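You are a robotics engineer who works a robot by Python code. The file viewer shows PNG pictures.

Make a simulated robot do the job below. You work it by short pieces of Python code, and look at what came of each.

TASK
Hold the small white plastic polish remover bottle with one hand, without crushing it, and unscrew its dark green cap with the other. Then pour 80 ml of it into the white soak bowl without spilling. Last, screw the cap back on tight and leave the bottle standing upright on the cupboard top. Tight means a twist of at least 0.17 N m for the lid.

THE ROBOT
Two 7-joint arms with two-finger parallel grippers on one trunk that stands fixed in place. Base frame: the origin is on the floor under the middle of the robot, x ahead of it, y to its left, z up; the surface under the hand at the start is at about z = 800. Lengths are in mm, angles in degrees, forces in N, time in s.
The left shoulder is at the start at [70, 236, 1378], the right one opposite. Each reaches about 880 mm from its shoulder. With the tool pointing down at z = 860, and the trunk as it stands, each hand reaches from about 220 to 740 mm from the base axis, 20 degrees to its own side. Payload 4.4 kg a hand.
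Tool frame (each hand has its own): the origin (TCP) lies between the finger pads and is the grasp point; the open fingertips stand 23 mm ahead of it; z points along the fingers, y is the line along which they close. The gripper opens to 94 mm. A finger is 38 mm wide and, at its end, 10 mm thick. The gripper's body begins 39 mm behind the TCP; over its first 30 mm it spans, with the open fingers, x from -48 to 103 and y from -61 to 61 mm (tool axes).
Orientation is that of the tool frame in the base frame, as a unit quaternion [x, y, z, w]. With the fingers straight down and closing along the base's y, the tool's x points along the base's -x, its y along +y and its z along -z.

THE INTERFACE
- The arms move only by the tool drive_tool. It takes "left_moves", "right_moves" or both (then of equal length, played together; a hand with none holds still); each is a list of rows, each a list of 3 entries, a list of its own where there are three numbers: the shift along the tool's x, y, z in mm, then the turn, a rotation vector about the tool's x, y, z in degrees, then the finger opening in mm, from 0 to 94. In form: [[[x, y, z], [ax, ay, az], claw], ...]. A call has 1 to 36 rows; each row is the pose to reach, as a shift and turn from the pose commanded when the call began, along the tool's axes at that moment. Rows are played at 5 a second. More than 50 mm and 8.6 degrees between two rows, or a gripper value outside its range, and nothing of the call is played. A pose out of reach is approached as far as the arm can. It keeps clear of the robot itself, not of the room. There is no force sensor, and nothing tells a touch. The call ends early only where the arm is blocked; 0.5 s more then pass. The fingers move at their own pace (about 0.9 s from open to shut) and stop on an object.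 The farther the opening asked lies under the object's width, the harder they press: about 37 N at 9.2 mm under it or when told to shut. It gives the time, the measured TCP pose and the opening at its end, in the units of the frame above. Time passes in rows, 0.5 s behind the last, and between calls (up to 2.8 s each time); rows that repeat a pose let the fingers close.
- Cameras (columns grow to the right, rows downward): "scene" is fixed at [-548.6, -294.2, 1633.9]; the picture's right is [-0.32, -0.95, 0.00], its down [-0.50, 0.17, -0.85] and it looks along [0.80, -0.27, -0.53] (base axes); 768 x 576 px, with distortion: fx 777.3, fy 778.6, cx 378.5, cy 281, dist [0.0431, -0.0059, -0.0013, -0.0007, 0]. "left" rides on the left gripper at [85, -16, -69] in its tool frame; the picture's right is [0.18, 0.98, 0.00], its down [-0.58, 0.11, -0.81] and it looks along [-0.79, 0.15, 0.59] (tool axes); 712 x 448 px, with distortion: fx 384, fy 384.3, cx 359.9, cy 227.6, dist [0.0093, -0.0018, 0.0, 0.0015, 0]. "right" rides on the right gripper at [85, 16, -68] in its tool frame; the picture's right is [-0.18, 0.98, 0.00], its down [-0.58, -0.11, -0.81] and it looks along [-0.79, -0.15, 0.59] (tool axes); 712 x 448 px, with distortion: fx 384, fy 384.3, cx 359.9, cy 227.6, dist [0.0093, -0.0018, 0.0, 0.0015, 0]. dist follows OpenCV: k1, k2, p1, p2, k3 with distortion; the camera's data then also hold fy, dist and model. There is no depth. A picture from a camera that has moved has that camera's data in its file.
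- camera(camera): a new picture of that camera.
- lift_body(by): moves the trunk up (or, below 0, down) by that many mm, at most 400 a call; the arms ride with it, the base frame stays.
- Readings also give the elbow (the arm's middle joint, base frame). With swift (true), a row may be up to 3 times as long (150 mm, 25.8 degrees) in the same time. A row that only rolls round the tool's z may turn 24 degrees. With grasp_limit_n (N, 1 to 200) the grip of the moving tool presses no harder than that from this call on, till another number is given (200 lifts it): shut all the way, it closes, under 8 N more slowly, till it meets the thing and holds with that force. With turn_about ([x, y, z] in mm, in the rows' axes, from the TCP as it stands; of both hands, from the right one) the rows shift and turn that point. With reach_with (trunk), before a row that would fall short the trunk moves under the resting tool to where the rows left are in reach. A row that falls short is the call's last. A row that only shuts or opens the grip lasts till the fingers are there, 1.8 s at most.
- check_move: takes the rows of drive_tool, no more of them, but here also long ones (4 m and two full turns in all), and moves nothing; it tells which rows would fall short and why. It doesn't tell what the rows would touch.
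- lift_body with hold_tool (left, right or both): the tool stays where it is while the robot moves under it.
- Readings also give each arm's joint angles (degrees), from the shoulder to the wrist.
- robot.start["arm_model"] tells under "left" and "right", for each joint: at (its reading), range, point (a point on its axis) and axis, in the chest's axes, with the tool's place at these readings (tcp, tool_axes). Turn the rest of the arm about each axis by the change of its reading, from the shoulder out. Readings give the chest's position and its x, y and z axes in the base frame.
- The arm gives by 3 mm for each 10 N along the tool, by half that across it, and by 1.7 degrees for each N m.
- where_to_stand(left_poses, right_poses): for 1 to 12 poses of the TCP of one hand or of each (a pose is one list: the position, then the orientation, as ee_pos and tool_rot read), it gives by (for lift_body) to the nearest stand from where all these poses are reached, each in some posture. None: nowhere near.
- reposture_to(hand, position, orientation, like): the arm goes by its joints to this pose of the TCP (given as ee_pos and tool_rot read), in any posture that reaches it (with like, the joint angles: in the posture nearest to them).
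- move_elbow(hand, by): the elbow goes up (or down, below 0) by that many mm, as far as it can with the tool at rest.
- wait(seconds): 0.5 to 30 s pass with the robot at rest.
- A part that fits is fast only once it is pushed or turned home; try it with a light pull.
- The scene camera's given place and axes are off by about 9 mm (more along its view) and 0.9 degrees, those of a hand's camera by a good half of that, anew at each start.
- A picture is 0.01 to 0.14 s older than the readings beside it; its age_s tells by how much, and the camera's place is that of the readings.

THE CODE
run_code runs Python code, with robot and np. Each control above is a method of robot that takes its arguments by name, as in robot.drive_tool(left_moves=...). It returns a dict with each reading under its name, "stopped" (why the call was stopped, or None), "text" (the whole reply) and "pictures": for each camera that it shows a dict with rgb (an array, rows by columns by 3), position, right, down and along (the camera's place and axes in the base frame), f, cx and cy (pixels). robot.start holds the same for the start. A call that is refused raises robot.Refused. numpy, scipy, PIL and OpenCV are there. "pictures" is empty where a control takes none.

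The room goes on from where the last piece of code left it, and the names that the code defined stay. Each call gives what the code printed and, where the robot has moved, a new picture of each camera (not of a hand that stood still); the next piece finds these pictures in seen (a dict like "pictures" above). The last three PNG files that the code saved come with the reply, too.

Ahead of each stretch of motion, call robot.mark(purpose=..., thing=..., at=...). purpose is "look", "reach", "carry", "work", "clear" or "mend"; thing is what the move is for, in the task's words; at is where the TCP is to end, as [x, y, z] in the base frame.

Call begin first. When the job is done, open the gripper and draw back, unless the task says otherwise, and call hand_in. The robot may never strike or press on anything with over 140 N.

Request:
begin()

```text
The code runs in /workdir/runs/start0.
t: 0.0
left_ee_pos: [525.8, -66.0, 1166.2]
left_tool_rot: [-0.001, 1.0, -0.001, 0.001]
left_finger_gap: 94.1
left_joint angles: [107.1, 25.7, -104.5, 91.5, -69.3, 61.2, -102.2]
left_elbow: [432.3, 230.2, 1481.7]
right_ee_pos: [358.3, -511.6, 1158.8]
right_tool_rot: [0.0, 1.0, 0.0, -0.001]
right_finger_gap: 93.6
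right_joint angles: [8.2, 116.1, -33.2, 121.7, 102.3, -56.9, 20.8]
right_elbow: [74.6, -590.1, 1502.5]
trunk travel left (down, up): [-358.0, 30.0]
chest position: [28.9, 0.5, 1350.3]
chest axes: [[1.0, 0.0002, 0.0017], [-0.0002, 1.0, 0.0], [-0.0017, 0.0, 1.0]]
at 0 s; pictures: scene, right, left
```

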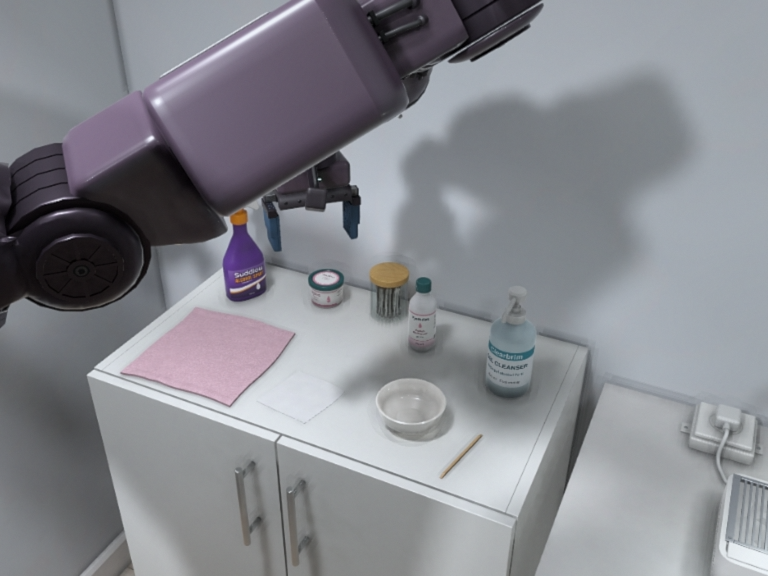

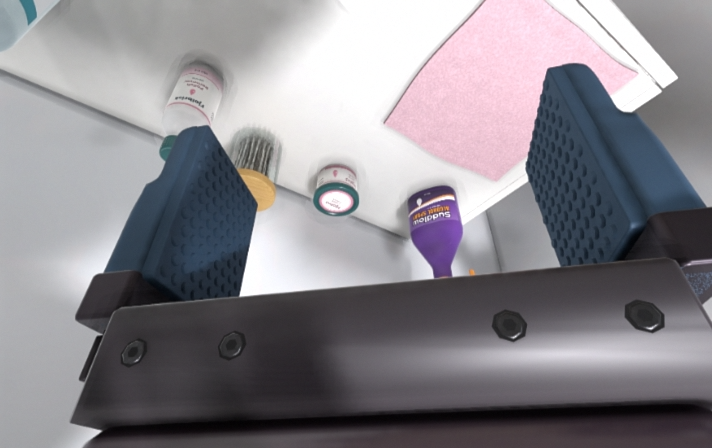

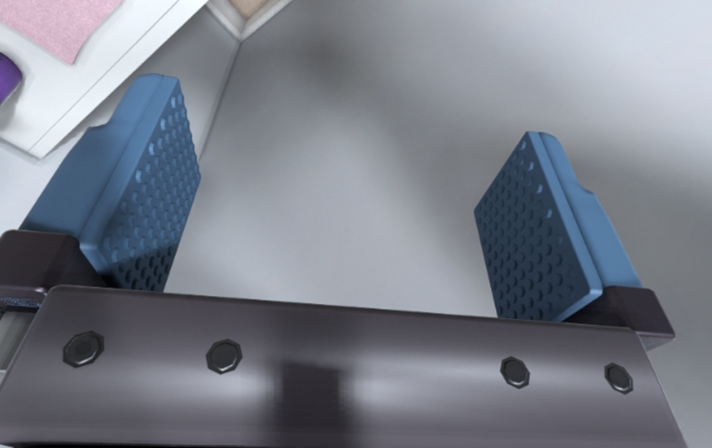

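```python
import numpy as np, cv2, json
from PIL import Image
from scipy.spatial.transform import Rotation as R
S=robot.start
print({k:(v if k not in('pictures','text') else '...') for k,v in S.items()})
for k,p in S['pictures'].items():
    print(k,{a:b for a,b in p.items() if a!='rgb'})
def crop(p,x0,y0,x1,y1,s,name):
    im=Image.fromarray(p['rgb']).crop((x0,y0,x1,y1)).resize((int((x1-x0)*s),int((y1-y0)*s)),Image.LANCZOS)
    im.save(name)
crop(S['pictures']['scene'],350,240,570,460,5,'a.png')
crop(S['pictures']['right'],120,30,400,240,4,'b.png')
```

```text
{'stopped': None, 'text': '...', 't': 0.0, 'left_ee_pos': [525.8, -66.0, 1166.2], 'left_tool_rot': [-0.001, 1.0, -0.001, 0.001], 'left_finger_gap': 94.1, 'left_joint angles': [107.1, 25.7, -104.5, 91.5, -69.3, 61.2, -102.2], 'left_elbow': [432.3, 230.2, 1481.7], 'right_ee_pos': [358.3, -511.6, 1158.8], 'right_tool_rot': [0.0, 1.0, 0.0, -0.001], 'right_finger_gap': 93.6, 'right_joint angles': [8.2, 116.1, -33.2, 121.7, 102.3, -56.9, 20.8], 'right_elbow': [74.6, -590.1, 1502.5], 'trunk travel left (down, up)': [-358.0, 30.0], 'chest position': [28.9, 0.5, 1350.3], 'chest axes': [[1.0, 0.0002, 0.0017], [-0.0002, 1.0, 0.0], [-0.0017, 0.0, 1.0]], 'pictures': '...', 'arm_model': {'left': {'at': [107.14, 25.68, -104.54, 91.45, -69.29, 61.21, -102.21], 'range': [[-66.0, 170.0], [-23.0, 147.0], [-147.0, 147.0], [2.0, 144.0], [-164.0, 164.0], [-115.0, 115.0], [-172.0, 172.0]], 'point': [[20.0, 170.8, 0.0], [40.9, 236.4, 27.0], [147.0, 242.6, 63.2], [401.4, 229.9, 132.7], [452.2, 136.1, 89.4], [496.0, -65.4, -23.3], [496.0, -65.5, -78.3]], 'axis': [[0.0, -0.9553, -0.2955], [-0.2947, -0.2824, 0.9129], [-0.9451, -0.055, -0.3221], [0.2498, 0.5138, -0.8207], [-0.1866, 0.8573, 0.4799], [0.9771, 0.2128, -0.0002], [-0.0002, 0.0019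, 1.0]], 'slides': [False, False, False, False, False, False, False], 'tcp': [496.0, -65.7, -185.3], 'tool_axes': [[-1.0, -0.0013, -0.0002], [-0.0013, 1.0, -0.0019], [0.0002, -0.0019, -1.0]]}, 'right': {'at': [8.21, 116.09, -33.19, 121.65, 102.32, -56.95, 20.81], 'range': [[-66.0, 170.0], [-23.0, 147.0], [-147.0, 147.0], [2.0, 144.0], [-164.0, 164.0], [-115.0, 115.0], [-172.0, 172.0]], 'point': [[20.0, -170.8, 0.0], [23.1, -244.7, 0.2], [20.6, -345.6, 49.4], [43.5, -587.6, 152.5], [144.5, -582.3, 97.7], [328.4, -512.2, -30.9], [328.3, -512.2, -85.9]], 'axis': [[0.0, -0.9553, 0.2955], [-0.9898, -0.0422, -0.1363], [-0.0221, -0.8986, 0.4383], [0.4238, 0.3886, 0.8181], [0.7824, 0.298, -0.5469], [0.3554, -0.9347, -0.0008], [-0.0019, 0.0001, -1.0]], 'slides': [False, False, False, False, False, False, False], 'tcp': [328.1, -512.2, -192.9], 'tool_axes': [[-1.0, -0.0002, 0.0019], [-0.0002, 1.0, 0.0001], [-0.0019, 0.0001, -1.0]]}}}
scene {'position': array([-548.6, -294.2, 1633.9]), 'right': array([-0.3233, -0.9463,  0.    ]), 'down': array([-0.5046,  0.1724, -0.846 ]), 'along': array([ 0.8005, -0.2735, -0.5333]), 'f': 777.3, 'cx': 378.5, 'cy': 281.0, 'fy': 778.6, 'dist': array([ 0.0431, -0.0059, -0.0013, -0.0007,  0.    ]), 'model': 'radial', 'age_s': 0.114}
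right {'position': array([ 272.2, -498.3, 1226. ]), 'right': array([1.833e-01, 9.831e-01, 6.000e-04]), 'down': array([ 0.5828, -0.1092,  0.8053]), 'along': array([ 0.7917, -0.1472, -0.593 ]), 'f': 384.0, 'cx': 359.9, 'cy': 227.6, 'fy': 384.3, 'dist': array([ 0.0093, -0.0018,  0.    ,  0.0015,  0.    ]), 'model': 'radial', 'age_s': 0.134}
left {'position': array([ 441.5,  -82.2, 1233.7]), 'right': array([-0.1866,  0.9824, -0.0017]), 'down': array([0.5799, 0.1116, 0.807 ]), 'along': array([ 0.7931,  0.1495, -0.5905]), 'f': 384.0, 'cx': 359.9, 'cy': 227.6, 'fy': 384.3, 'dist': array([ 0.0093, -0.0018,  0.    ,  0.0015,  0.    ]), 'model': 'radial', 'age_s': 0.115}
at 0 s; pictures: a.png, b.png
```

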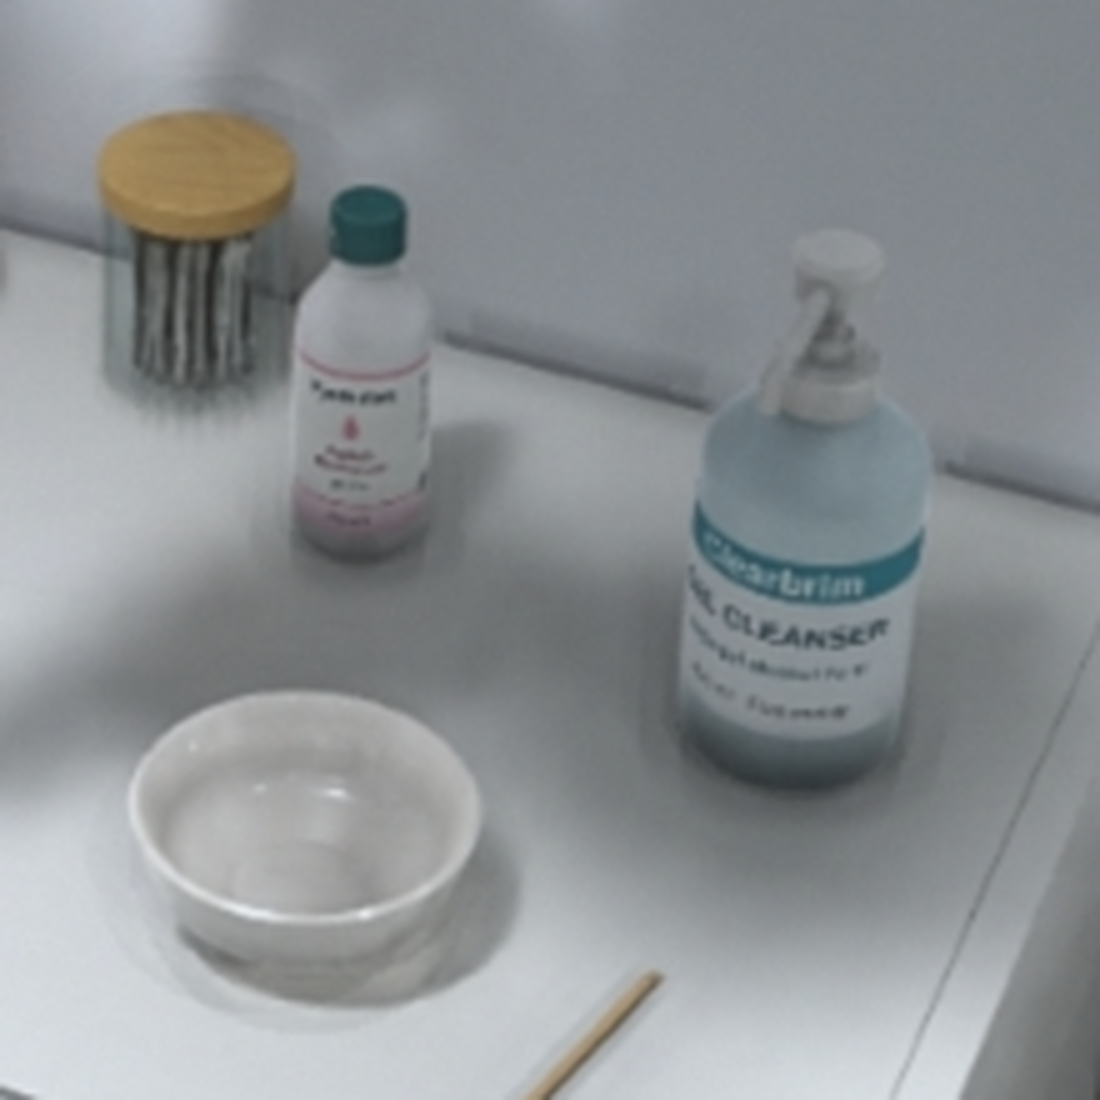

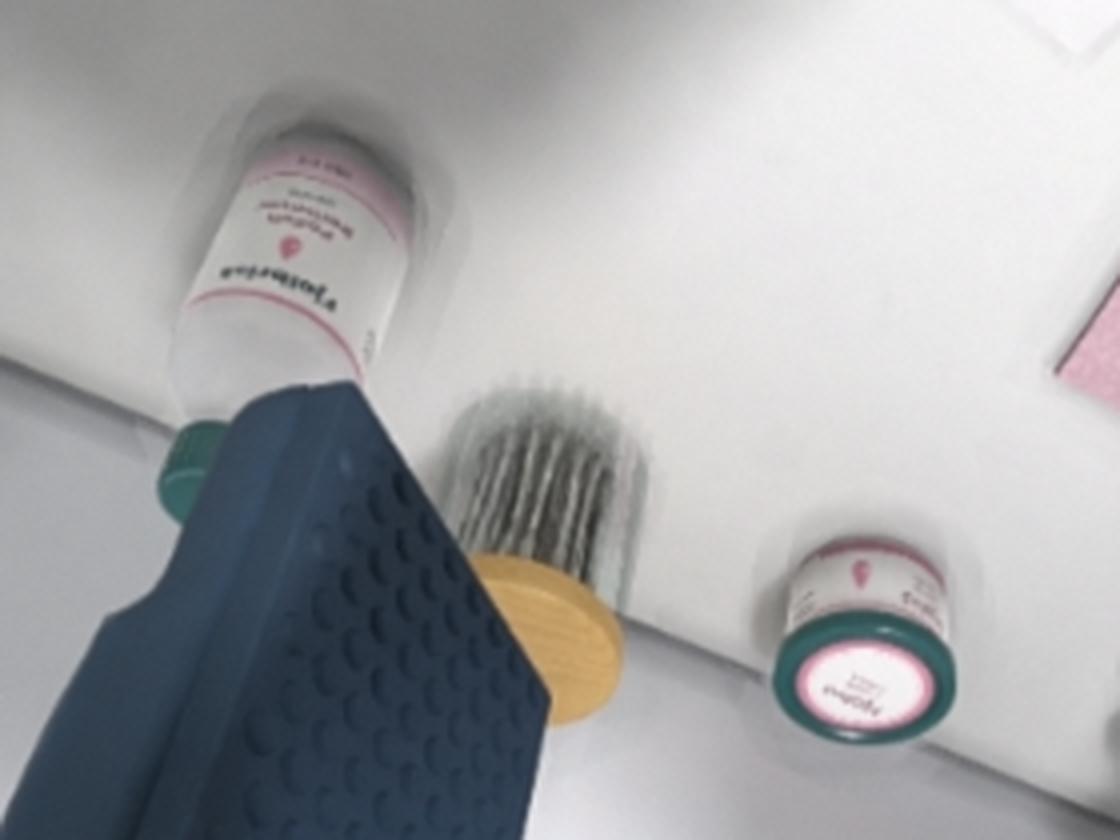

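```python
def Kd(p):
    return np.array([[p['f'],0,p['cx']],[0,p['fy'],p['cy']],[0,0,1.]]),np.array(p['dist'],float)
def Rc(p): return np.array([p['right'],p['down'],p['along']],float).T
def ray(p,u,v):
    K,d=Kd(p); x=cv2.undistortPoints(np.array([[[u,v]]],float),K,d)[0,0]
    r=Rc(p)@np.array([x[0],x[1],1.]); return np.array(p['position'],float),r/np.linalg.norm(r)
def onz(p,u,v,z):
    o,r=ray(p,u,v); return o+r*(z-o[2])/r[2]
def proj(p,X):
    K,d=Kd(p); X=np.atleast_2d(np.array(X,float)); Y=(X-np.array(p['position']))@Rc(p)
    return cv2.projectPoints(Y,np.zeros(3),np.zeros(3),K,d)[0][:,0]
def tri(*obs):
    A=np.zeros((3,3));b=np.zeros(3);rs=[]
    for p,u,v in obs:
        o,r=ray(p,u,v);M=np.eye(3)-np.outer(r,r);A+=M;b+=M@o;rs.append((o,M))
    X=np.linalg.solve(A,b); return X.round(1),[round(float(np.linalg.norm(M@(X-o))),1) for o,M in rs]
np.set_printoptions(suppress=True,precision=2,linewidth=160)
sc0=S['pictures']['scene'];r0=S['pictures']['right'];l0=S['pictures']['left']
print('cream lid',tri((sc0,326,277.5),(r0,336.5,201)))
print('cloth far right corner',tri((sc0,296,333),(r0,384.5,123.5)))
print('cloth far left',tri((sc0,196,307),(r0,497,181)))
print('cloth near left',tri((sc0,121,373),(r0,638,72)))
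print('cap',tri((sc0,424,282),(r0,170,152)))
print('drop',tri((sc0,420,326),(r0,192.5,92)))
print('tissue',tri((sc0,344,388),(r0,389,43)))
for z in (790,800,810):
  print(z)
  for n,(u,v) in dict(bottle_front=(422,352),bowl_bottom=(411,433),gel=(509,397),c_nl=(88,375),c_nr=(516,518),c_fr=(588,347),c_fl=(232,258),jar=(388,322),stick1=(441,477),stick2=(481,435)).items():
    print(n,onz(sc0,u,v,z))
```

```text
cream lid (array([ 781.5, -634.6,  779.7]), [1.0, 1.0])
cloth far right corner (array([ 644.7, -532.4,  756.6]), [2.6, 2.6])
cloth far left (array([ 777.7, -361.9,  774.4]), [6.9, 6.9])
cloth near left (array([ 600.1, -212.2,  782.3]), [5.7, 5.7])
cap (array([ 510.4, -743.7,  914.7]), [6.4, 6.4])
drop (array([ 499.7, -735.3,  828.1]), [5.7, 5.7])
tissue (array([ 512.6, -546.7,  734.8]), [43.5, 43.5])
790
bottle_front [ 469.42 -723.77  790.  ]
bowl_bottom [ 283.52 -631.87  790.  ]
gel [ 310.65 -814.6   790.  ]
c_nl [ 594.28 -163.36  790.  ]
c_nr [  82.27 -708.73  790.  ]
c_fr [  387.35 -1010.31   790.  ]
c_fl [ 905.77 -461.16  790.  ]
jar [ 575.87 -697.25  790.  ]
stick1 [ 184.29 -640.58  790.  ]
stick2 [ 244.51 -732.84  790.  ]
800
bottle_front [ 457.35 -718.68  800.  ]
bowl_bottom [ 273.66 -627.87  800.  ]
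gel [ 300.47 -808.44  800.  ]
c_nl [ 580.74 -164.91  800.  ]
c_nr [  74.79 -703.82  800.  ]
c_fr [  376.26 -1001.82   800.  ]
c_fl [ 888.53 -459.18  800.  ]
jar [ 562.55 -692.48  800.  ]
stick1 [ 175.6  -636.48  800.  ]
stick2 [ 235.12 -727.64  800.  ]
810
bottle_front [ 445.29 -713.59  810.  ]
bowl_bottom [ 263.8  -623.87  810.  ]
gel [ 290.29 -802.27  810.  ]
c_nl [ 567.2  -166.46  810.  ]
c_nr [  67.32 -698.9   810.  ]
c_fr [ 365.17 -993.34  810.  ]
c_fl [ 871.3  -457.21  810.  ]
jar [ 549.22 -687.7   810.  ]
stick1 [ 166.92 -632.37  810.  ]
stick2 [ 225.72 -722.44  810.  ]
at 0 s; pictures: none, as the robot has not moved
```

```python
from PIL import ImageDraw
def grid(p,x0,y0,x1,y1,s,name,step=10,pts=None,gain=None,lines=None):
    a=p['rgb'] if isinstance(p,dict) else p
    if gain is not None:
        lo,hi=gain; a=np.clip((a.astype(float)-lo)*255/(hi-lo),0,255).astype(np.uint8)
    im=Image.fromarray(a).crop((x0,y0,x1,y1)).resize((int((x1-x0)*s),int((y1-y0)*s)),Image.BICUBIC)
    d=ImageDraw.Draw(im)
    if step:
      for x in range((x0//step+1)*step,x1,step):
        X=(x-x0+.5)*s; d.line([(X,0),(X,8)],fill=(255,0,0)); d.text((X-8,9),str(x),fill=(255,0,0))
        for y in range((y0//step+1)*step,y1,step):
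            Y=(y-y0+.5)*s; d.point([(X,Y),(X+1,Y),(X,Y+1),(X-1,Y),(X,Y-1)],fill=(255,0,0))
      for y in range((y0//step+1)*step,y1,step):
        Y=(y-y0+.5)*s; d.line([(0,Y),(8,Y)],fill=(255,0,0)); d.text((10,Y-5),str(y),fill=(255,0,0))
    if pts is not None:
        for u,v in pts:
            X=(u-x0+.5)*s;Y=(v-y0+.5)*s; d.ellipse([X-1.5,Y-1.5,X+1.5,Y+1.5],fill=(0,255,0))
    if name: im.save(name)
    return im
grid(l0,0,0,260,190,4.5,'a.png',20)
grid(r0,360,0,712,260,3.4,'b.png',20)
grid(sc0,70,190,370,430,4,'c.png',20)
```

```text
at 0 s; pictures: a.png, b.png, c.png
```

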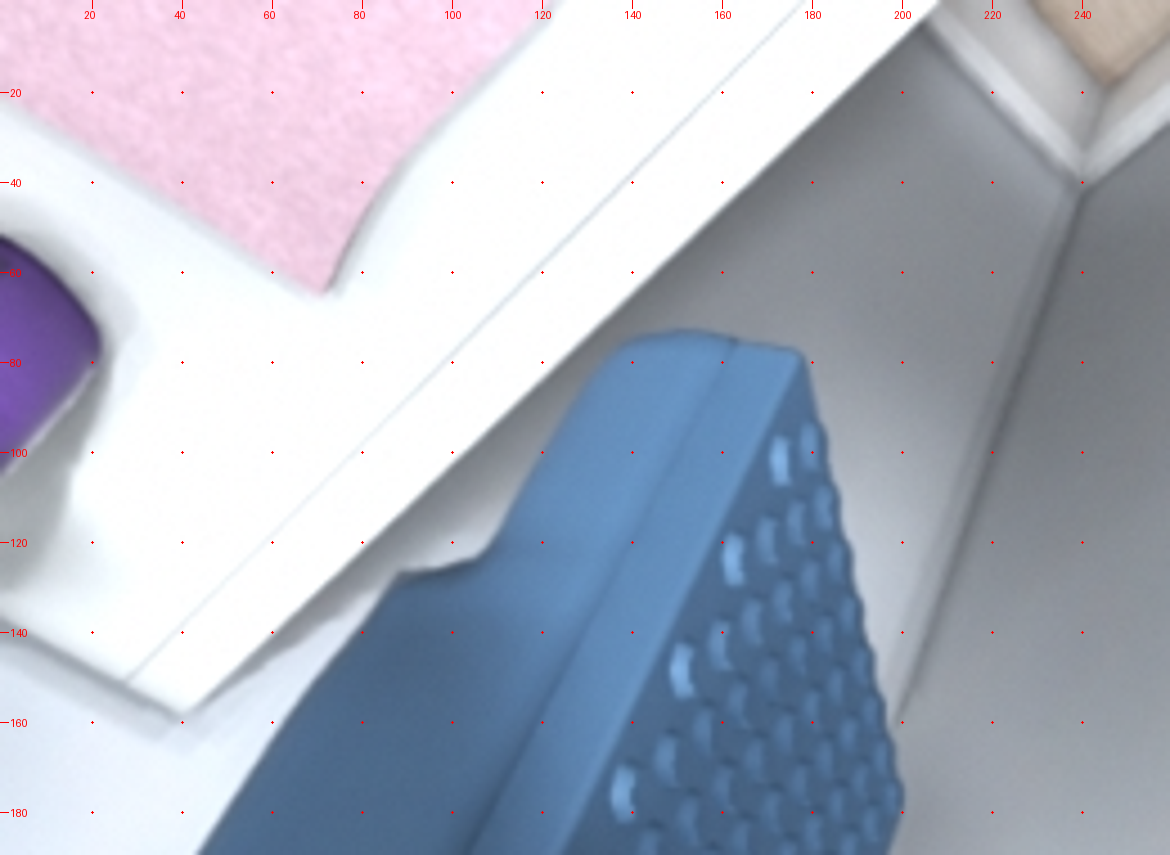

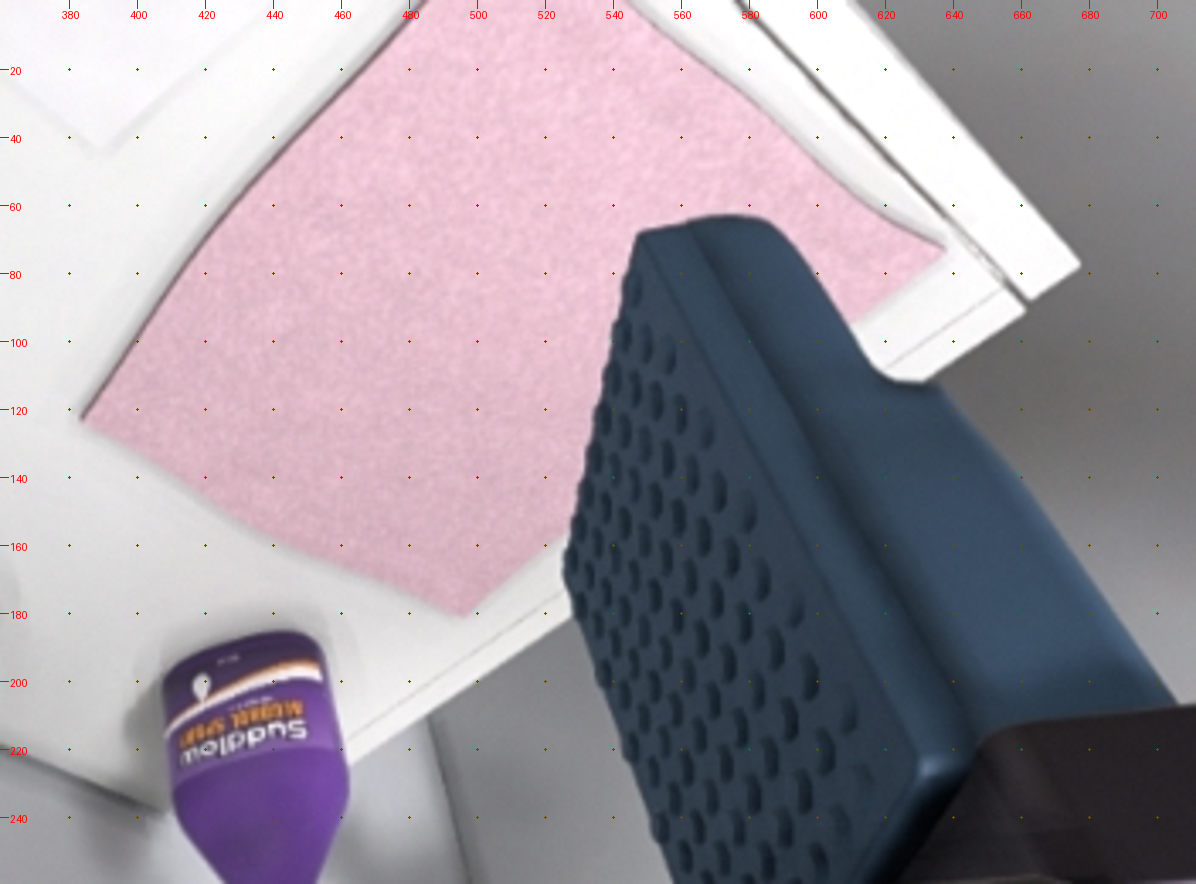

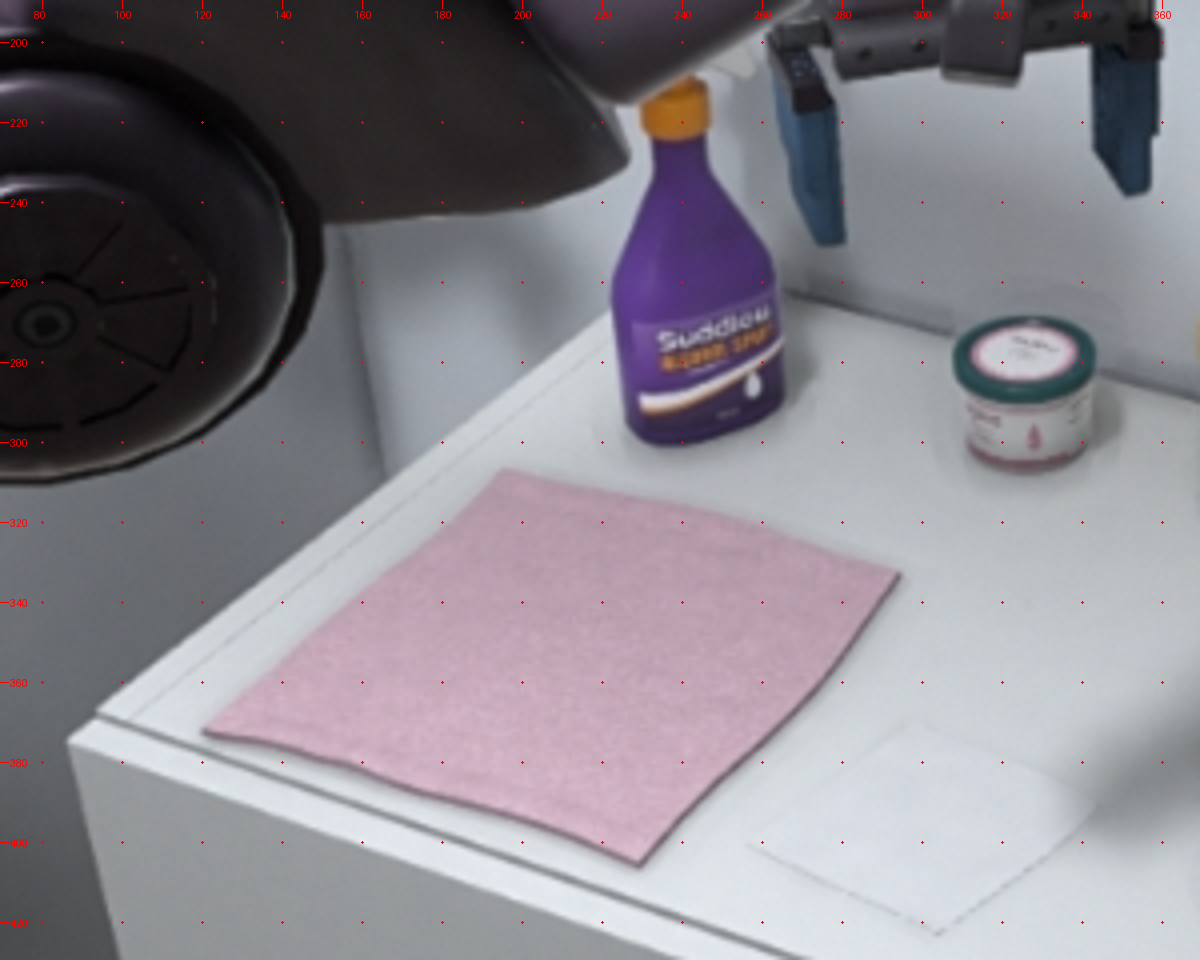

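```python
from scipy.optimize import least_squares
def pert(p,d):
    q=dict(p); M=Rc(p); M2=M@R.from_rotvec(np.radians(d[3:6])).as_matrix()
    q['position']=np.array(p['position'])+M@d[:3]; q['right'],q['down'],q['along']=M2.T
    return q
feat=[({'s':(195.3,306.3),'r':(496,181),'l':(71.5,64.7)},2),
({'s':(294.7,332.7),'r':(383.3,123)},3),
({'s':(119.8,372.5),'r':(638,72.5)},2),
({'s':(93.3,367.5),'r':(661.5,91)},0),
({'s':(86,375),'r':(677.5,77.5)},0),
({'s':(298,370.5),'r':(389.5,44)},0.5),
({'s':(325.5,278),'r':(336.3,201)},None),
({'s':(419.7,325.5),'r':(192,91.5)},None),
({'s':(328.3,299),'r':(335,173)},None),
({'s':(257.7,286),'r':(419,201.5)},None)]
cams={'s':sc0,'r':r0,'l':l0}
X0=[tri(*[(cams[k],*uv) for k,uv in f.items()])[0] for f,_ in feat]
print(tri((r0,496,181),(l0,71.5,64.7)))
def res(x):
    c={'s':pert(sc0,x[:6]),'r':pert(r0,x[6:12]),'l':pert(l0,x[12:18])};zt=x[18];X=x[19:].reshape(-1,3)
    o=list(x[:6]/np.array([4,4,7,.5,.5,.5]))+list(x[6:12]/np.array([2.5,2.5,4,.3,.3,.3]))+list(x[12:18]/np.array([2.5,2.5,4,.3,.3,.3]))
    for (f,h),P in zip(feat,X):
        for k,uv in f.items(): o+=list((proj(c[k],P)[0]-uv)/.7)
        if h is not None:o.append((P[2]-zt-h)/1.5)
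    t=np.array(S['right_ee_pos'])
    o+=list((proj(c['s'],t+[-10,52,-23])[0]-(277,250.3))/2.5)+list((proj(c['s'],t+[-10,-52,-23])[0]-(353.7,238))/2.5)
    return np.array(o)
s=least_squares(res,np.r_[np.zeros(18),790,np.ravel(X0)])
print(s.x[:18].reshape(3,6),s.x[18],s.x[19:].reshape(-1,3),s.cost,np.sqrt(np.diag(np.linalg.inv(s.jac.T@s.jac)))[18],s.fun[-4:])
scC=pert(sc0,s.x[:6]);zt=s.x[18]
for n,(u,v) in dict(bottle_front=(422,351.5),bowl_bottom=(411,433),gel=(509,397),c_nl=(86,375),c_nr=(516,518),c_fr=(588,347),jar=(388,322),stick1=(441,477),stick2=(481,435)).items():
    print(n,onz(scC,u,v,zt))
```

```text
(array([ 752.1, -369.5,  808.7]), [3.2, 3.2])
[[-1.03 -4.55  4.15  0.64  0.06  0.09]
 [-0.67  2.1  -2.97 -0.23  0.08  0.14]
 [ 1.04 -0.27  1.68 -0.    0.18  0.07]] 805.3263531036398 [[ 755.76 -367.55  808.27]
 [ 608.34 -527.97  808.52]
 [ 592.1  -219.67  808.22]
 [ 627.99 -178.2   804.7 ]
 [ 611.88 -166.42  803.87]
 [ 502.29 -506.88  805.88]
 [ 700.66 -613.83  855.97]
 [ 483.9  -723.11  862.8 ]
 [ 671.04 -609.83  826.81]
 [ 757.73 -491.1   829.2 ]] 6.943767663979265 4.487713691188403 [ 0.02 -0.92 -0.49 -0.88]
bottle_front [ 483.51 -728.85  805.33]
bowl_bottom [ 294.4  -635.28  805.33]
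gel [ 321.93 -817.78  805.33]
c_nl [ 608.6  -165.85  805.33]
c_nr [  92.37 -710.45  805.33]
c_fr [  399.59 -1014.18   805.33]
jar [ 589.95 -702.55  805.33]
stick1 [ 194.64 -643.33  805.33]
stick2 [ 255.25 -735.66  805.33]
at 0 s; pictures: none, as the robot has not moved
```

```python
grid(sc0,395,268,455,362,11,'a.png',10,gain=(30,200))
grid(sc0,365,368,457,452,11,'b.png',10,gain=(100,230))
grid(r0,145,45,245,175,8,'c.png',10,gain=(40,240))
```

```text
at 0 s; pictures: a.png, b.png, c.png
```

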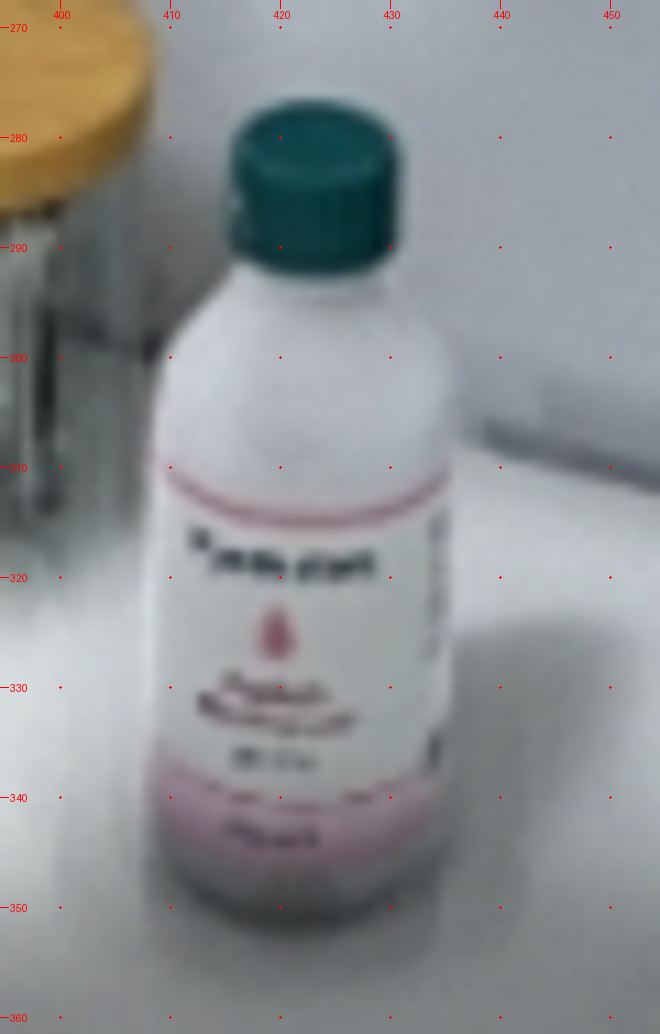

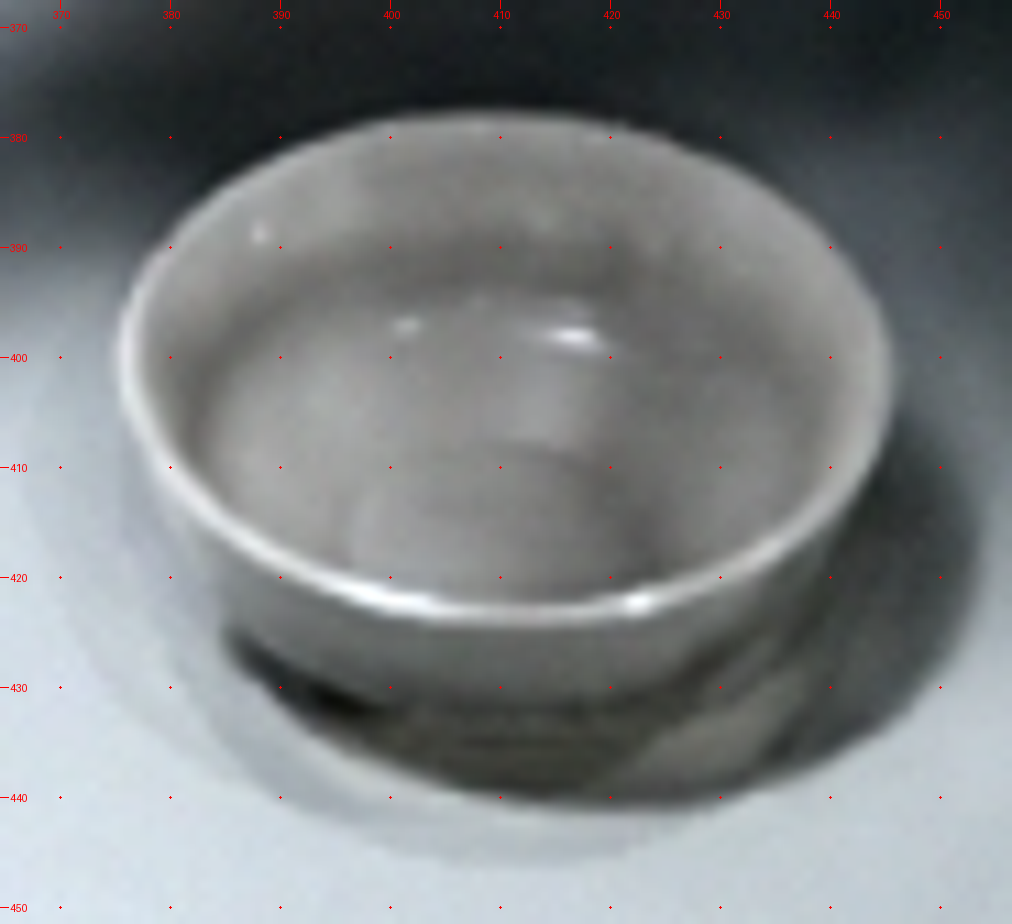

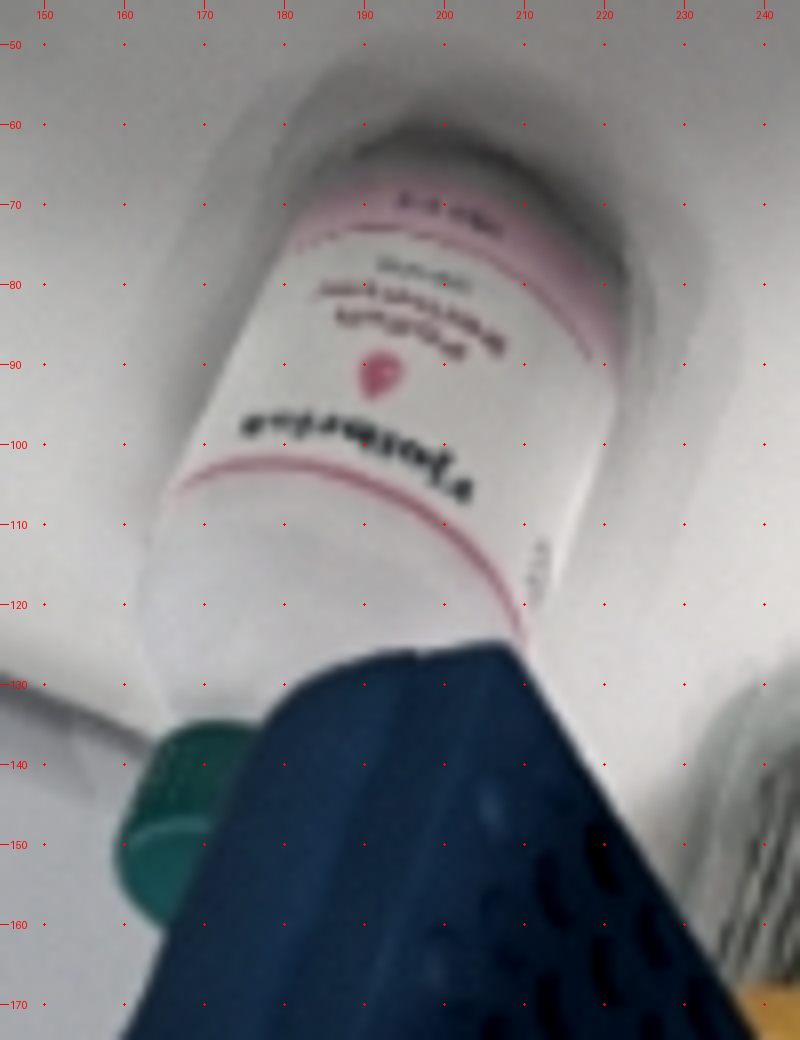

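```python
rC=pert(r0,s.x[6:12])
def circ(c,r,n=60,ax=None):
    a=np.linspace(0,2*np.pi,n,endpoint=False)
    if ax is None: e1,e2=np.array([1.,0,0]),np.array([0,1.,0])
    else:
        ax=np.array(ax,float);e1=np.cross(ax,[.3,.5,.81]);e1/=np.linalg.norm(e1);e2=np.cross(ax,e1)
    return np.array(c)+r*(np.outer(np.cos(a),e1)+np.outer(np.sin(a),e2))
def cdist(p,c,r,uv,ax=None):
    P=proj(p,circ(c,r,1440,ax)); uv=np.array(uv,float)
    D=np.linalg.norm(P[None]-uv[:,None],axis=2);i=D.argmin(1)
    t=P[(i+1)%1440]-P[i-1];t/=np.linalg.norm(t,axis=1)[:,None]
    d=uv-P[i];return d[:,0]*t[:,1]-d[:,1]*t[:,0]
def rb(x):
    cx,cy,r,hl,hc,rc,hb=x
    o=list(cdist(scC,[cx,cy,zt+hl],r,[(410,311),(414,313.5),(422,315),(430,313.7),(434.5,311)]))
    o+=list(cdist(rC,[cx,cy,zt+hl],r,[(167,106),(172,103.2),(180,102.4),(190,104.7),(200,110.3),(207,118.5),(209.7,124)]))
    o+=list(cdist(scC,[cx,cy,zt+1],r-2,[(421.5,352),(415,350.5),(428,350.5)]))
    o+=list(cdist(rC,[cx,cy,zt+1],r-2,[(200,61),(210,65)])*.5)
    o+=list(cdist(scC,[cx,cy,zt+hc],rc,[(423,276.6),(415.7,281),(431,281.5),(423,285)]))
    o+=list(cdist(rC,[cx,cy,zt+hc],rc,[(159,151),(165,160.5),(168,146.8)]))
    o+=list(cdist(scC,[cx,cy,zt+hb],rc,[(423,292.6),(417,291),(429,291.3)]))
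    o+=list(cdist(rC,[cx,cy,zt+hb],rc,[(171,134.5),(165,137)]))
    o.append((r-24.5)/.5)
    return np.array(o)
b=least_squares(rb,[505,-738,24.5,80,135,13,118]);print(b.x,b.fun)
for h in (35,40,45,50):
    bw=least_squares(lambda x:cdist(scC,[x[0],x[1],zt+h],x[2],[(375,400),(410,377.5),(445.7,401),(411,424.7),(390,382),(430,381.8),(390,420.3),(432,420.3)]),[300,-640,55]);print(h,bw.x,bw.cost)
    print('  bottom',[onz(scC,410,408.3,zt+5),onz(scC,396.3,417,zt+5),onz(scC,424,417,zt+5)])
def quat(xax,zax):
    z=np.array(zax,float);z/=np.linalg.norm(z);x=np.array(xax,float);x=x-z*(x@z);x/=np.linalg.norm(x)
    return R.from_matrix(np.array([x,np.cross(z,x),z]).T)
print('jar lid',onz(scC,389,272,zt+95),'gel top',[onz(scC,517,290,zt+h) for h in(180,190,200,210)], 'spray',onz(scC,245,295,zt))
```

```text
[ 503.43 -734.55   24.43   81.05  134.94   12.79  118.17] [-0.24 -0.27 -0.14  0.04  0.08  0.51  0.08 -0.06 -0.04 -0.04  0.32 -0.12 -0.29  0.16  0.07 -0.4  -0.08 -0.17  0.08 -0.53 -0.39  0.08  0.39  0.64  0.37  0.3
  0.02 -0.38 -0.33 -0.13]
35 [ 328.46 -646.51   55.6 ] 0.3091303098801112
  bottom [array([ 343.19, -652.2 ,  810.33]), array([ 330.95, -624.38,  810.33]), array([ 316.72, -665.69,  810.33])]
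40 [ 322.99 -644.3    55.25] 0.30913030988009726
  bottom [array([ 343.19, -652.2 ,  810.33]), array([ 330.95, -624.38,  810.33]), array([ 316.72, -665.69,  810.33])]
45 [ 317.51 -642.09   54.9 ] 0.30913030988011014
  bottom [array([ 343.19, -652.2 ,  810.33]), array([ 330.95, -624.38,  810.33]), array([ 316.72, -665.69,  810.33])]
50 [ 312.03 -639.88   54.55] 0.30913030988011314
  bottom [array([ 343.19, -652.2 ,  810.33]), array([ 330.95, -624.38,  810.33]), array([ 316.72, -665.69,  810.33])]
jar lid [ 612.01 -711.78  900.33] gel top [array([ 361.45, -834.6 ,  985.33]), array([ 347.54, -826.3 ,  995.33]), array([ 333.64, -818.  , 1005.33]), array([ 319.73, -809.71, 1015.33])] spray [ 770.75 -466.49  805.33]
at 0 s; pictures: none, as the robot has not moved
```

```python
AM=S['arm_model']
def fk(h,q,chest=None,full=False):
    m=AM[h];Rm=np.eye(3);t=np.zeros(3);pts=[]
    for a,p,q0,qi in zip(m['axis'],m['point'],m['at'],q):
        a=np.array(a);p=np.array(p);pts.append(Rm@p+t)
        Ri=R.from_rotvec(a/np.linalg.norm(a)*np.radians(qi-q0)).as_matrix()
        t=t+Rm@(p-Ri@p);Rm=Rm@Ri
    c=np.array(S['chest position']) if chest is None else np.array(chest)
    P=Rm@np.array(m['tcp'])+t+c;M=Rm@np.array(m['tool_axes']).T
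    return (P,M,np.array(pts)+c) if full else (P,M)
def ik(h,P,Rt,q0,dz=0,w=.02,ez=None):
    c=np.array(S['chest position'])+[0,0,dz];rg=np.array(AM[h]['range']);Mt=Rt.as_matrix()
    def f(q):
        p,M,pts=fk(h,q,c,True)
        return np.r_[p-P,200*R.from_matrix(Mt.T@M).as_rotvec(),w*(q-q0)]
    r=least_squares(f,np.clip(q0,rg[:,0]+2,rg[:,1]-2),bounds=(rg[:,0]+1,rg[:,1]-1))
    return r.x,np.linalg.norm(r.fun[:6]),fk(h,r.x,c,True)[2]
def side(head,pitch):
    h=np.radians(head);p=np.radians(pitch)
    return quat([0,0,1],[np.cos(h)*np.cos(p),np.sin(h)*np.cos(p),-np.sin(p)])
ZT=805.3;B=np.array([503.4,-734.6,ZT]);BW=np.array([323,-644.3,ZT])
rng=np.random.default_rng(0)
for dz in (-100,-200,-300):
  for head in(-45,-60):
    print(dz,head)
    for q0 in ([8,116,-33,121,102,-57,20],[20,40,-10,70,0,60,0],[20,40,-10,70,0,-60,0],[20,40,-10,70,120,60,90],[20,40,-10,70,-120,60,-90]):
        q,e,pts=ik('right',B+[0,0,62],side(head,7),np.array(q0,float),dz)
        print('  ',q.round(0),round(e,1),pts[3].round(0))
```

```text
-100 -45
   [ 28.  75. -78.  72. -30. -58. -32.] 0.0 [ 171. -589. 1155.]
   [  1.  56. -16.  71. -48. -39. -62.] 0.0 [  83. -550. 1034.]
   [ 10.  68. -43.  71. -39. -49. -46.] 0.0 [ 118. -582. 1099.]
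   [ -1.  48.  -3.  71. 129.  32. 108.] 0.0 [  76. -523. 1000.]
   [  1.  34.  18.  71. -52. -20. -93.] 0.0 [  87. -463.  947.]
-100 -60
   [ 34.  72. -82.  71. -13. -68. -38.] 0.0 [ 198. -578. 1151.]
   [  6.  55. -21.  70. -37. -56. -68.] 0.0 [ 112. -545. 1033.]
   [ 13.  65. -43.  70. -27. -62. -56.] 0.0 [ 139. -570. 1085.]
   [  4.  44.  -1.  70. 133.  47. 100.] 0.0 [ 102. -501.  981.]
   [  11.   20.   36.   70.  -62.  -25. -107.] 0.0 [ 148. -385.  916.]
-200 -45
   [-65. 139.  -0.  98.  -6. -48.  -9.] 98.5 [ 219. -530. 1308.]
   [ -1.  72. -20.  85. -29. -47. -66.] 0.0 [  72. -598. 1026.]
   [  6.  80. -38.  86. -26. -52. -55.] 0.0 [  97. -609. 1073.]
   [ -5.  58.  -1.  85. 150.  39.  94.] 0.0 [  53. -562.  951.]
   [  -4.   49.    9.   85.  -29.  -35. -100.] 0.0 [  55. -532.  909.]
-200 -60
   [ 30.  84. -69.  86.  -9. -69. -49.] 0.0 [ 158. -604. 1111.]
   [  5.  71. -25.  85. -21. -64. -71.] 0.0 [ 101. -592. 1016.]
   [ 11.  76. -38.  85. -17. -66. -63.] 0.0 [ 118. -601. 1053.]
   [  0.  50.   3.  84. 148.  54.  86.] 0.0 [  82. -533.  912.]
   [   5.   31.   25.   85.  -38.  -41. -118.] 0.0 [ 113. -446.  839.]
-300 -45
   [ 18.  97. -51.  96. -14. -54. -52.] 0.0 [ 102. -616. 1081.]
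   [ -1.  90. -25.  95. -14. -51. -63.] 0.0 [  76. -619. 1036.]
   [  4.  93. -33.  95. -14. -52. -59.] 0.0 [  85. -618. 1053.]
   [ -8.  79.  -7.  94. 163.  48. 103.] 4.5 [  53. -611.  970.]
   [  55.    8.   97.   96. -163.   49.  -70.] 0.5 [ 373. -277.  844.]
-300 -60
   [-65. 146.   1.  94.  18. -57. -15.] 28.9 [ 255. -498. 1216.]
   [  8.  86. -29.  94.  -7. -68. -70.] 0.0 [ 100. -615. 1013.]
   [ 10.  87. -33.  94.  -6. -68. -68.] 0.0 [ 104. -615. 1023.]
   [ -0.  57.   9.  94. 160.  60.  75.] 0.0 [  80. -559.  848.]
   [  72.    9.  114.   95. -163.   35.  -91.] 0.1 [ 422. -252.  935.]
at 0 s; pictures: none, as the robot has not moved
```

```python
from scipy.spatial.transform import Slerp
CMD={h:[np.array(S[h+'_ee_pos'],float),R.from_quat(S[h+'_tool_rot']),94.] for h in('left','right')}
LAST=dict(S); LOG=[]
def meas(h,r=None):
    r=r or LAST; return np.array(r[h+'_ee_pos'],float),R.from_quat(r[h+'_tool_rot'])
def rows_of(h,poses):
    p0,R0,_=CMD[h]
    return [[R0.inv().apply(p-p0).round(3).tolist(),np.degrees((R0.inv()*Rr).as_rotvec()).round(4).tolist(),round(float(g),1)] for p,Rr,g in poses]
def sample(fn,dp=35,da=7.5,nmin=2,ramp=2.,droll=20):
    # fn(s)->(p,R,g) ; rows spaced evenly with soft start/stop
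    ss=np.linspace(0,1,401);P=[fn(x) for x in ss];c=[0]
    for a,b in zip(P[:-1],P[1:]):
        c.append(c[-1]+max(np.linalg.norm(b[0]-a[0])/dp,np.degrees((a[1].inv()*b[1]).magnitude())/da,1e-6))
    c=np.array(c);n=nmin
    while True:
        k=np.arange(n)+.5;v=np.minimum(1,np.minimum(k+.3,n-k+.3)/(ramp+.3))
        if v.sum()>=c[-1]:break
        n+=1
    return [fn(float(np.interp(x,c,ss))) for x in np.cumsum(v)/v.sum()*c[-1]]
def bez(pts,s):
    p=np.array(pts,float)
    while len(p)>1:p=p[:-1]*(1-s)+p[1:]*s
    return p[0]
def path(h,p1,R1=None,g1=None,via=(),start=None,rs=(0,1),**k):
    p0,R0,g0=start or CMD[h];R1=R0 if R1 is None else R1;g1=g0 if g1 is None else g1
    rv=(R0.inv()*R1).as_rotvec()
    def fn(s):
        u=np.clip((s-rs[0])/(rs[1]-rs[0]),0,1)
        return bez([p0,*via,p1],s),R0*R.from_rotvec(rv*u),g0+(g1-g0)*s
    return sample(fn,**k)
def show(r,hs=('left','right')):
    print('t',r.get('t'),'stopped',r.get('stopped'),'chest',r.get('chest position'))
    for h in hs:
        p,Rr=meas(h,r);cp,cR,cg=CMD[h]
        print(h,p,r[h+'_tool_rot'],'gap',r[h+'_finger_gap'],'q',r[h+'_joint angles'],'elb',r[h+'_elbow'])
        print('   err pos',p-cp,'rot(tool)',np.degrees((cR.inv()*Rr).as_rotvec()))
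def drive(left=None,right=None,quiet=False,**k):
    global LAST
    if left and right:
        n=max(len(left),len(right));left=list(left)+[left[-1]]*(n-len(left));right=list(right)+[right[-1]]*(n-len(right))
    a={}
    if left:a['left_moves']=rows_of('left',left)
    if right:a['right_moves']=rows_of('right',right)
    r=robot.drive_tool(**a,**k);LAST=r;LOG.append(r)
    for h,m in(('left',left),('right',right)):
        if m:CMD[h]=[np.array(m[-1][0],float),m[-1][1],m[-1][2]]
    if not quiet or r['stopped']:show(r,[h for h,m in(('left',left),('right',right)) if m])
    if r['stopped']:print(r['text'])
    return r
def check(left=None,right=None):
    a={}
    if left:a['left_moves']=rows_of('left',left)
    if right:a['right_moves']=rows_of('right',right)
    r=robot.check_move(**a);print(r['text']);return r
HEAD=-58;PITCH=7
RG=side(HEAD,PITCH);zG=RG.apply([0,0,1]);PG=B+[0,0,62]-6*zG
pre=PG-90*zG+[0,0,25]
P1=path('right',pre,RG,84,via=[[380,-560,1050]],da=8.2);print(len(P1))
check(right=P1+[(PG,RG,84)])
q=np.array(S['right_joint angles'])
for p,Rr,g in P1[::2]+[(PG,RG,84)]:
    q,e,pts=ik('right',p,Rr,q,0);print(p.round(0),q.round(0),round(e,1),pts[3].round(0),pts[5].round(0))
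```

```text
19
every row is in reach
[ 359. -514. 1154.] [  8. 114. -32. 121.  99. -60.  21.] 0.0 [  74. -592. 1492.] [ 362. -509. 1316.]
[ 364. -524. 1131.] [ 12. 105. -33. 120.  85. -74.  18.] 0.0 [  86. -608. 1438.] [ 378. -493. 1290.]
[ 372. -537. 1105.] [ 16.  97. -37. 119.  71. -85.  12.] 0.0 [ 103. -615. 1389.] [ 391. -476. 1253.]
[ 380. -552. 1077.] [ 19.  91. -44. 117.  57. -93.   3.] 0.0 [ 119. -614. 1351.] [ 398. -462. 1211.]
[ 390. -567. 1048.] [ 22.  86. -51. 114.  42. -96.  -6.] 0.0 [ 134. -610. 1321.] [ 400. -454. 1163.]
[ 401. -584. 1018.] [ 24.  82. -58. 110.  28. -97. -15.] 0.0 [ 146. -605. 1296.] [ 397. -452. 1112.]
[ 414. -602.  988.] [ 25.  79. -65. 104.  14. -94. -23.] 0.0 [ 157. -598. 1273.] [ 391. -458. 1058.]
[ 428. -621.  956.] [ 26.  75. -73.  96.   1. -90. -29.] 0.0 [ 167. -589. 1251.] [ 382. -474. 1004.]
[ 444. -642.  923.] [ 27.  71. -79.  86. -11. -84. -34.] 0.0 [ 177. -578. 1228.] [ 372. -499.  952.]
[ 453. -654.  904.] [ 28.  68. -83.  79. -18. -80. -35.] 0.0 [ 184. -570. 1214.] [ 368. -517.  924.]
[ 500. -730.  868.] [ 30.  57. -84.  49. -19. -61. -29.] 0.0 [ 218. -528. 1166.] [ 415. -593.  888.]
at 0 s; pictures: scene
```

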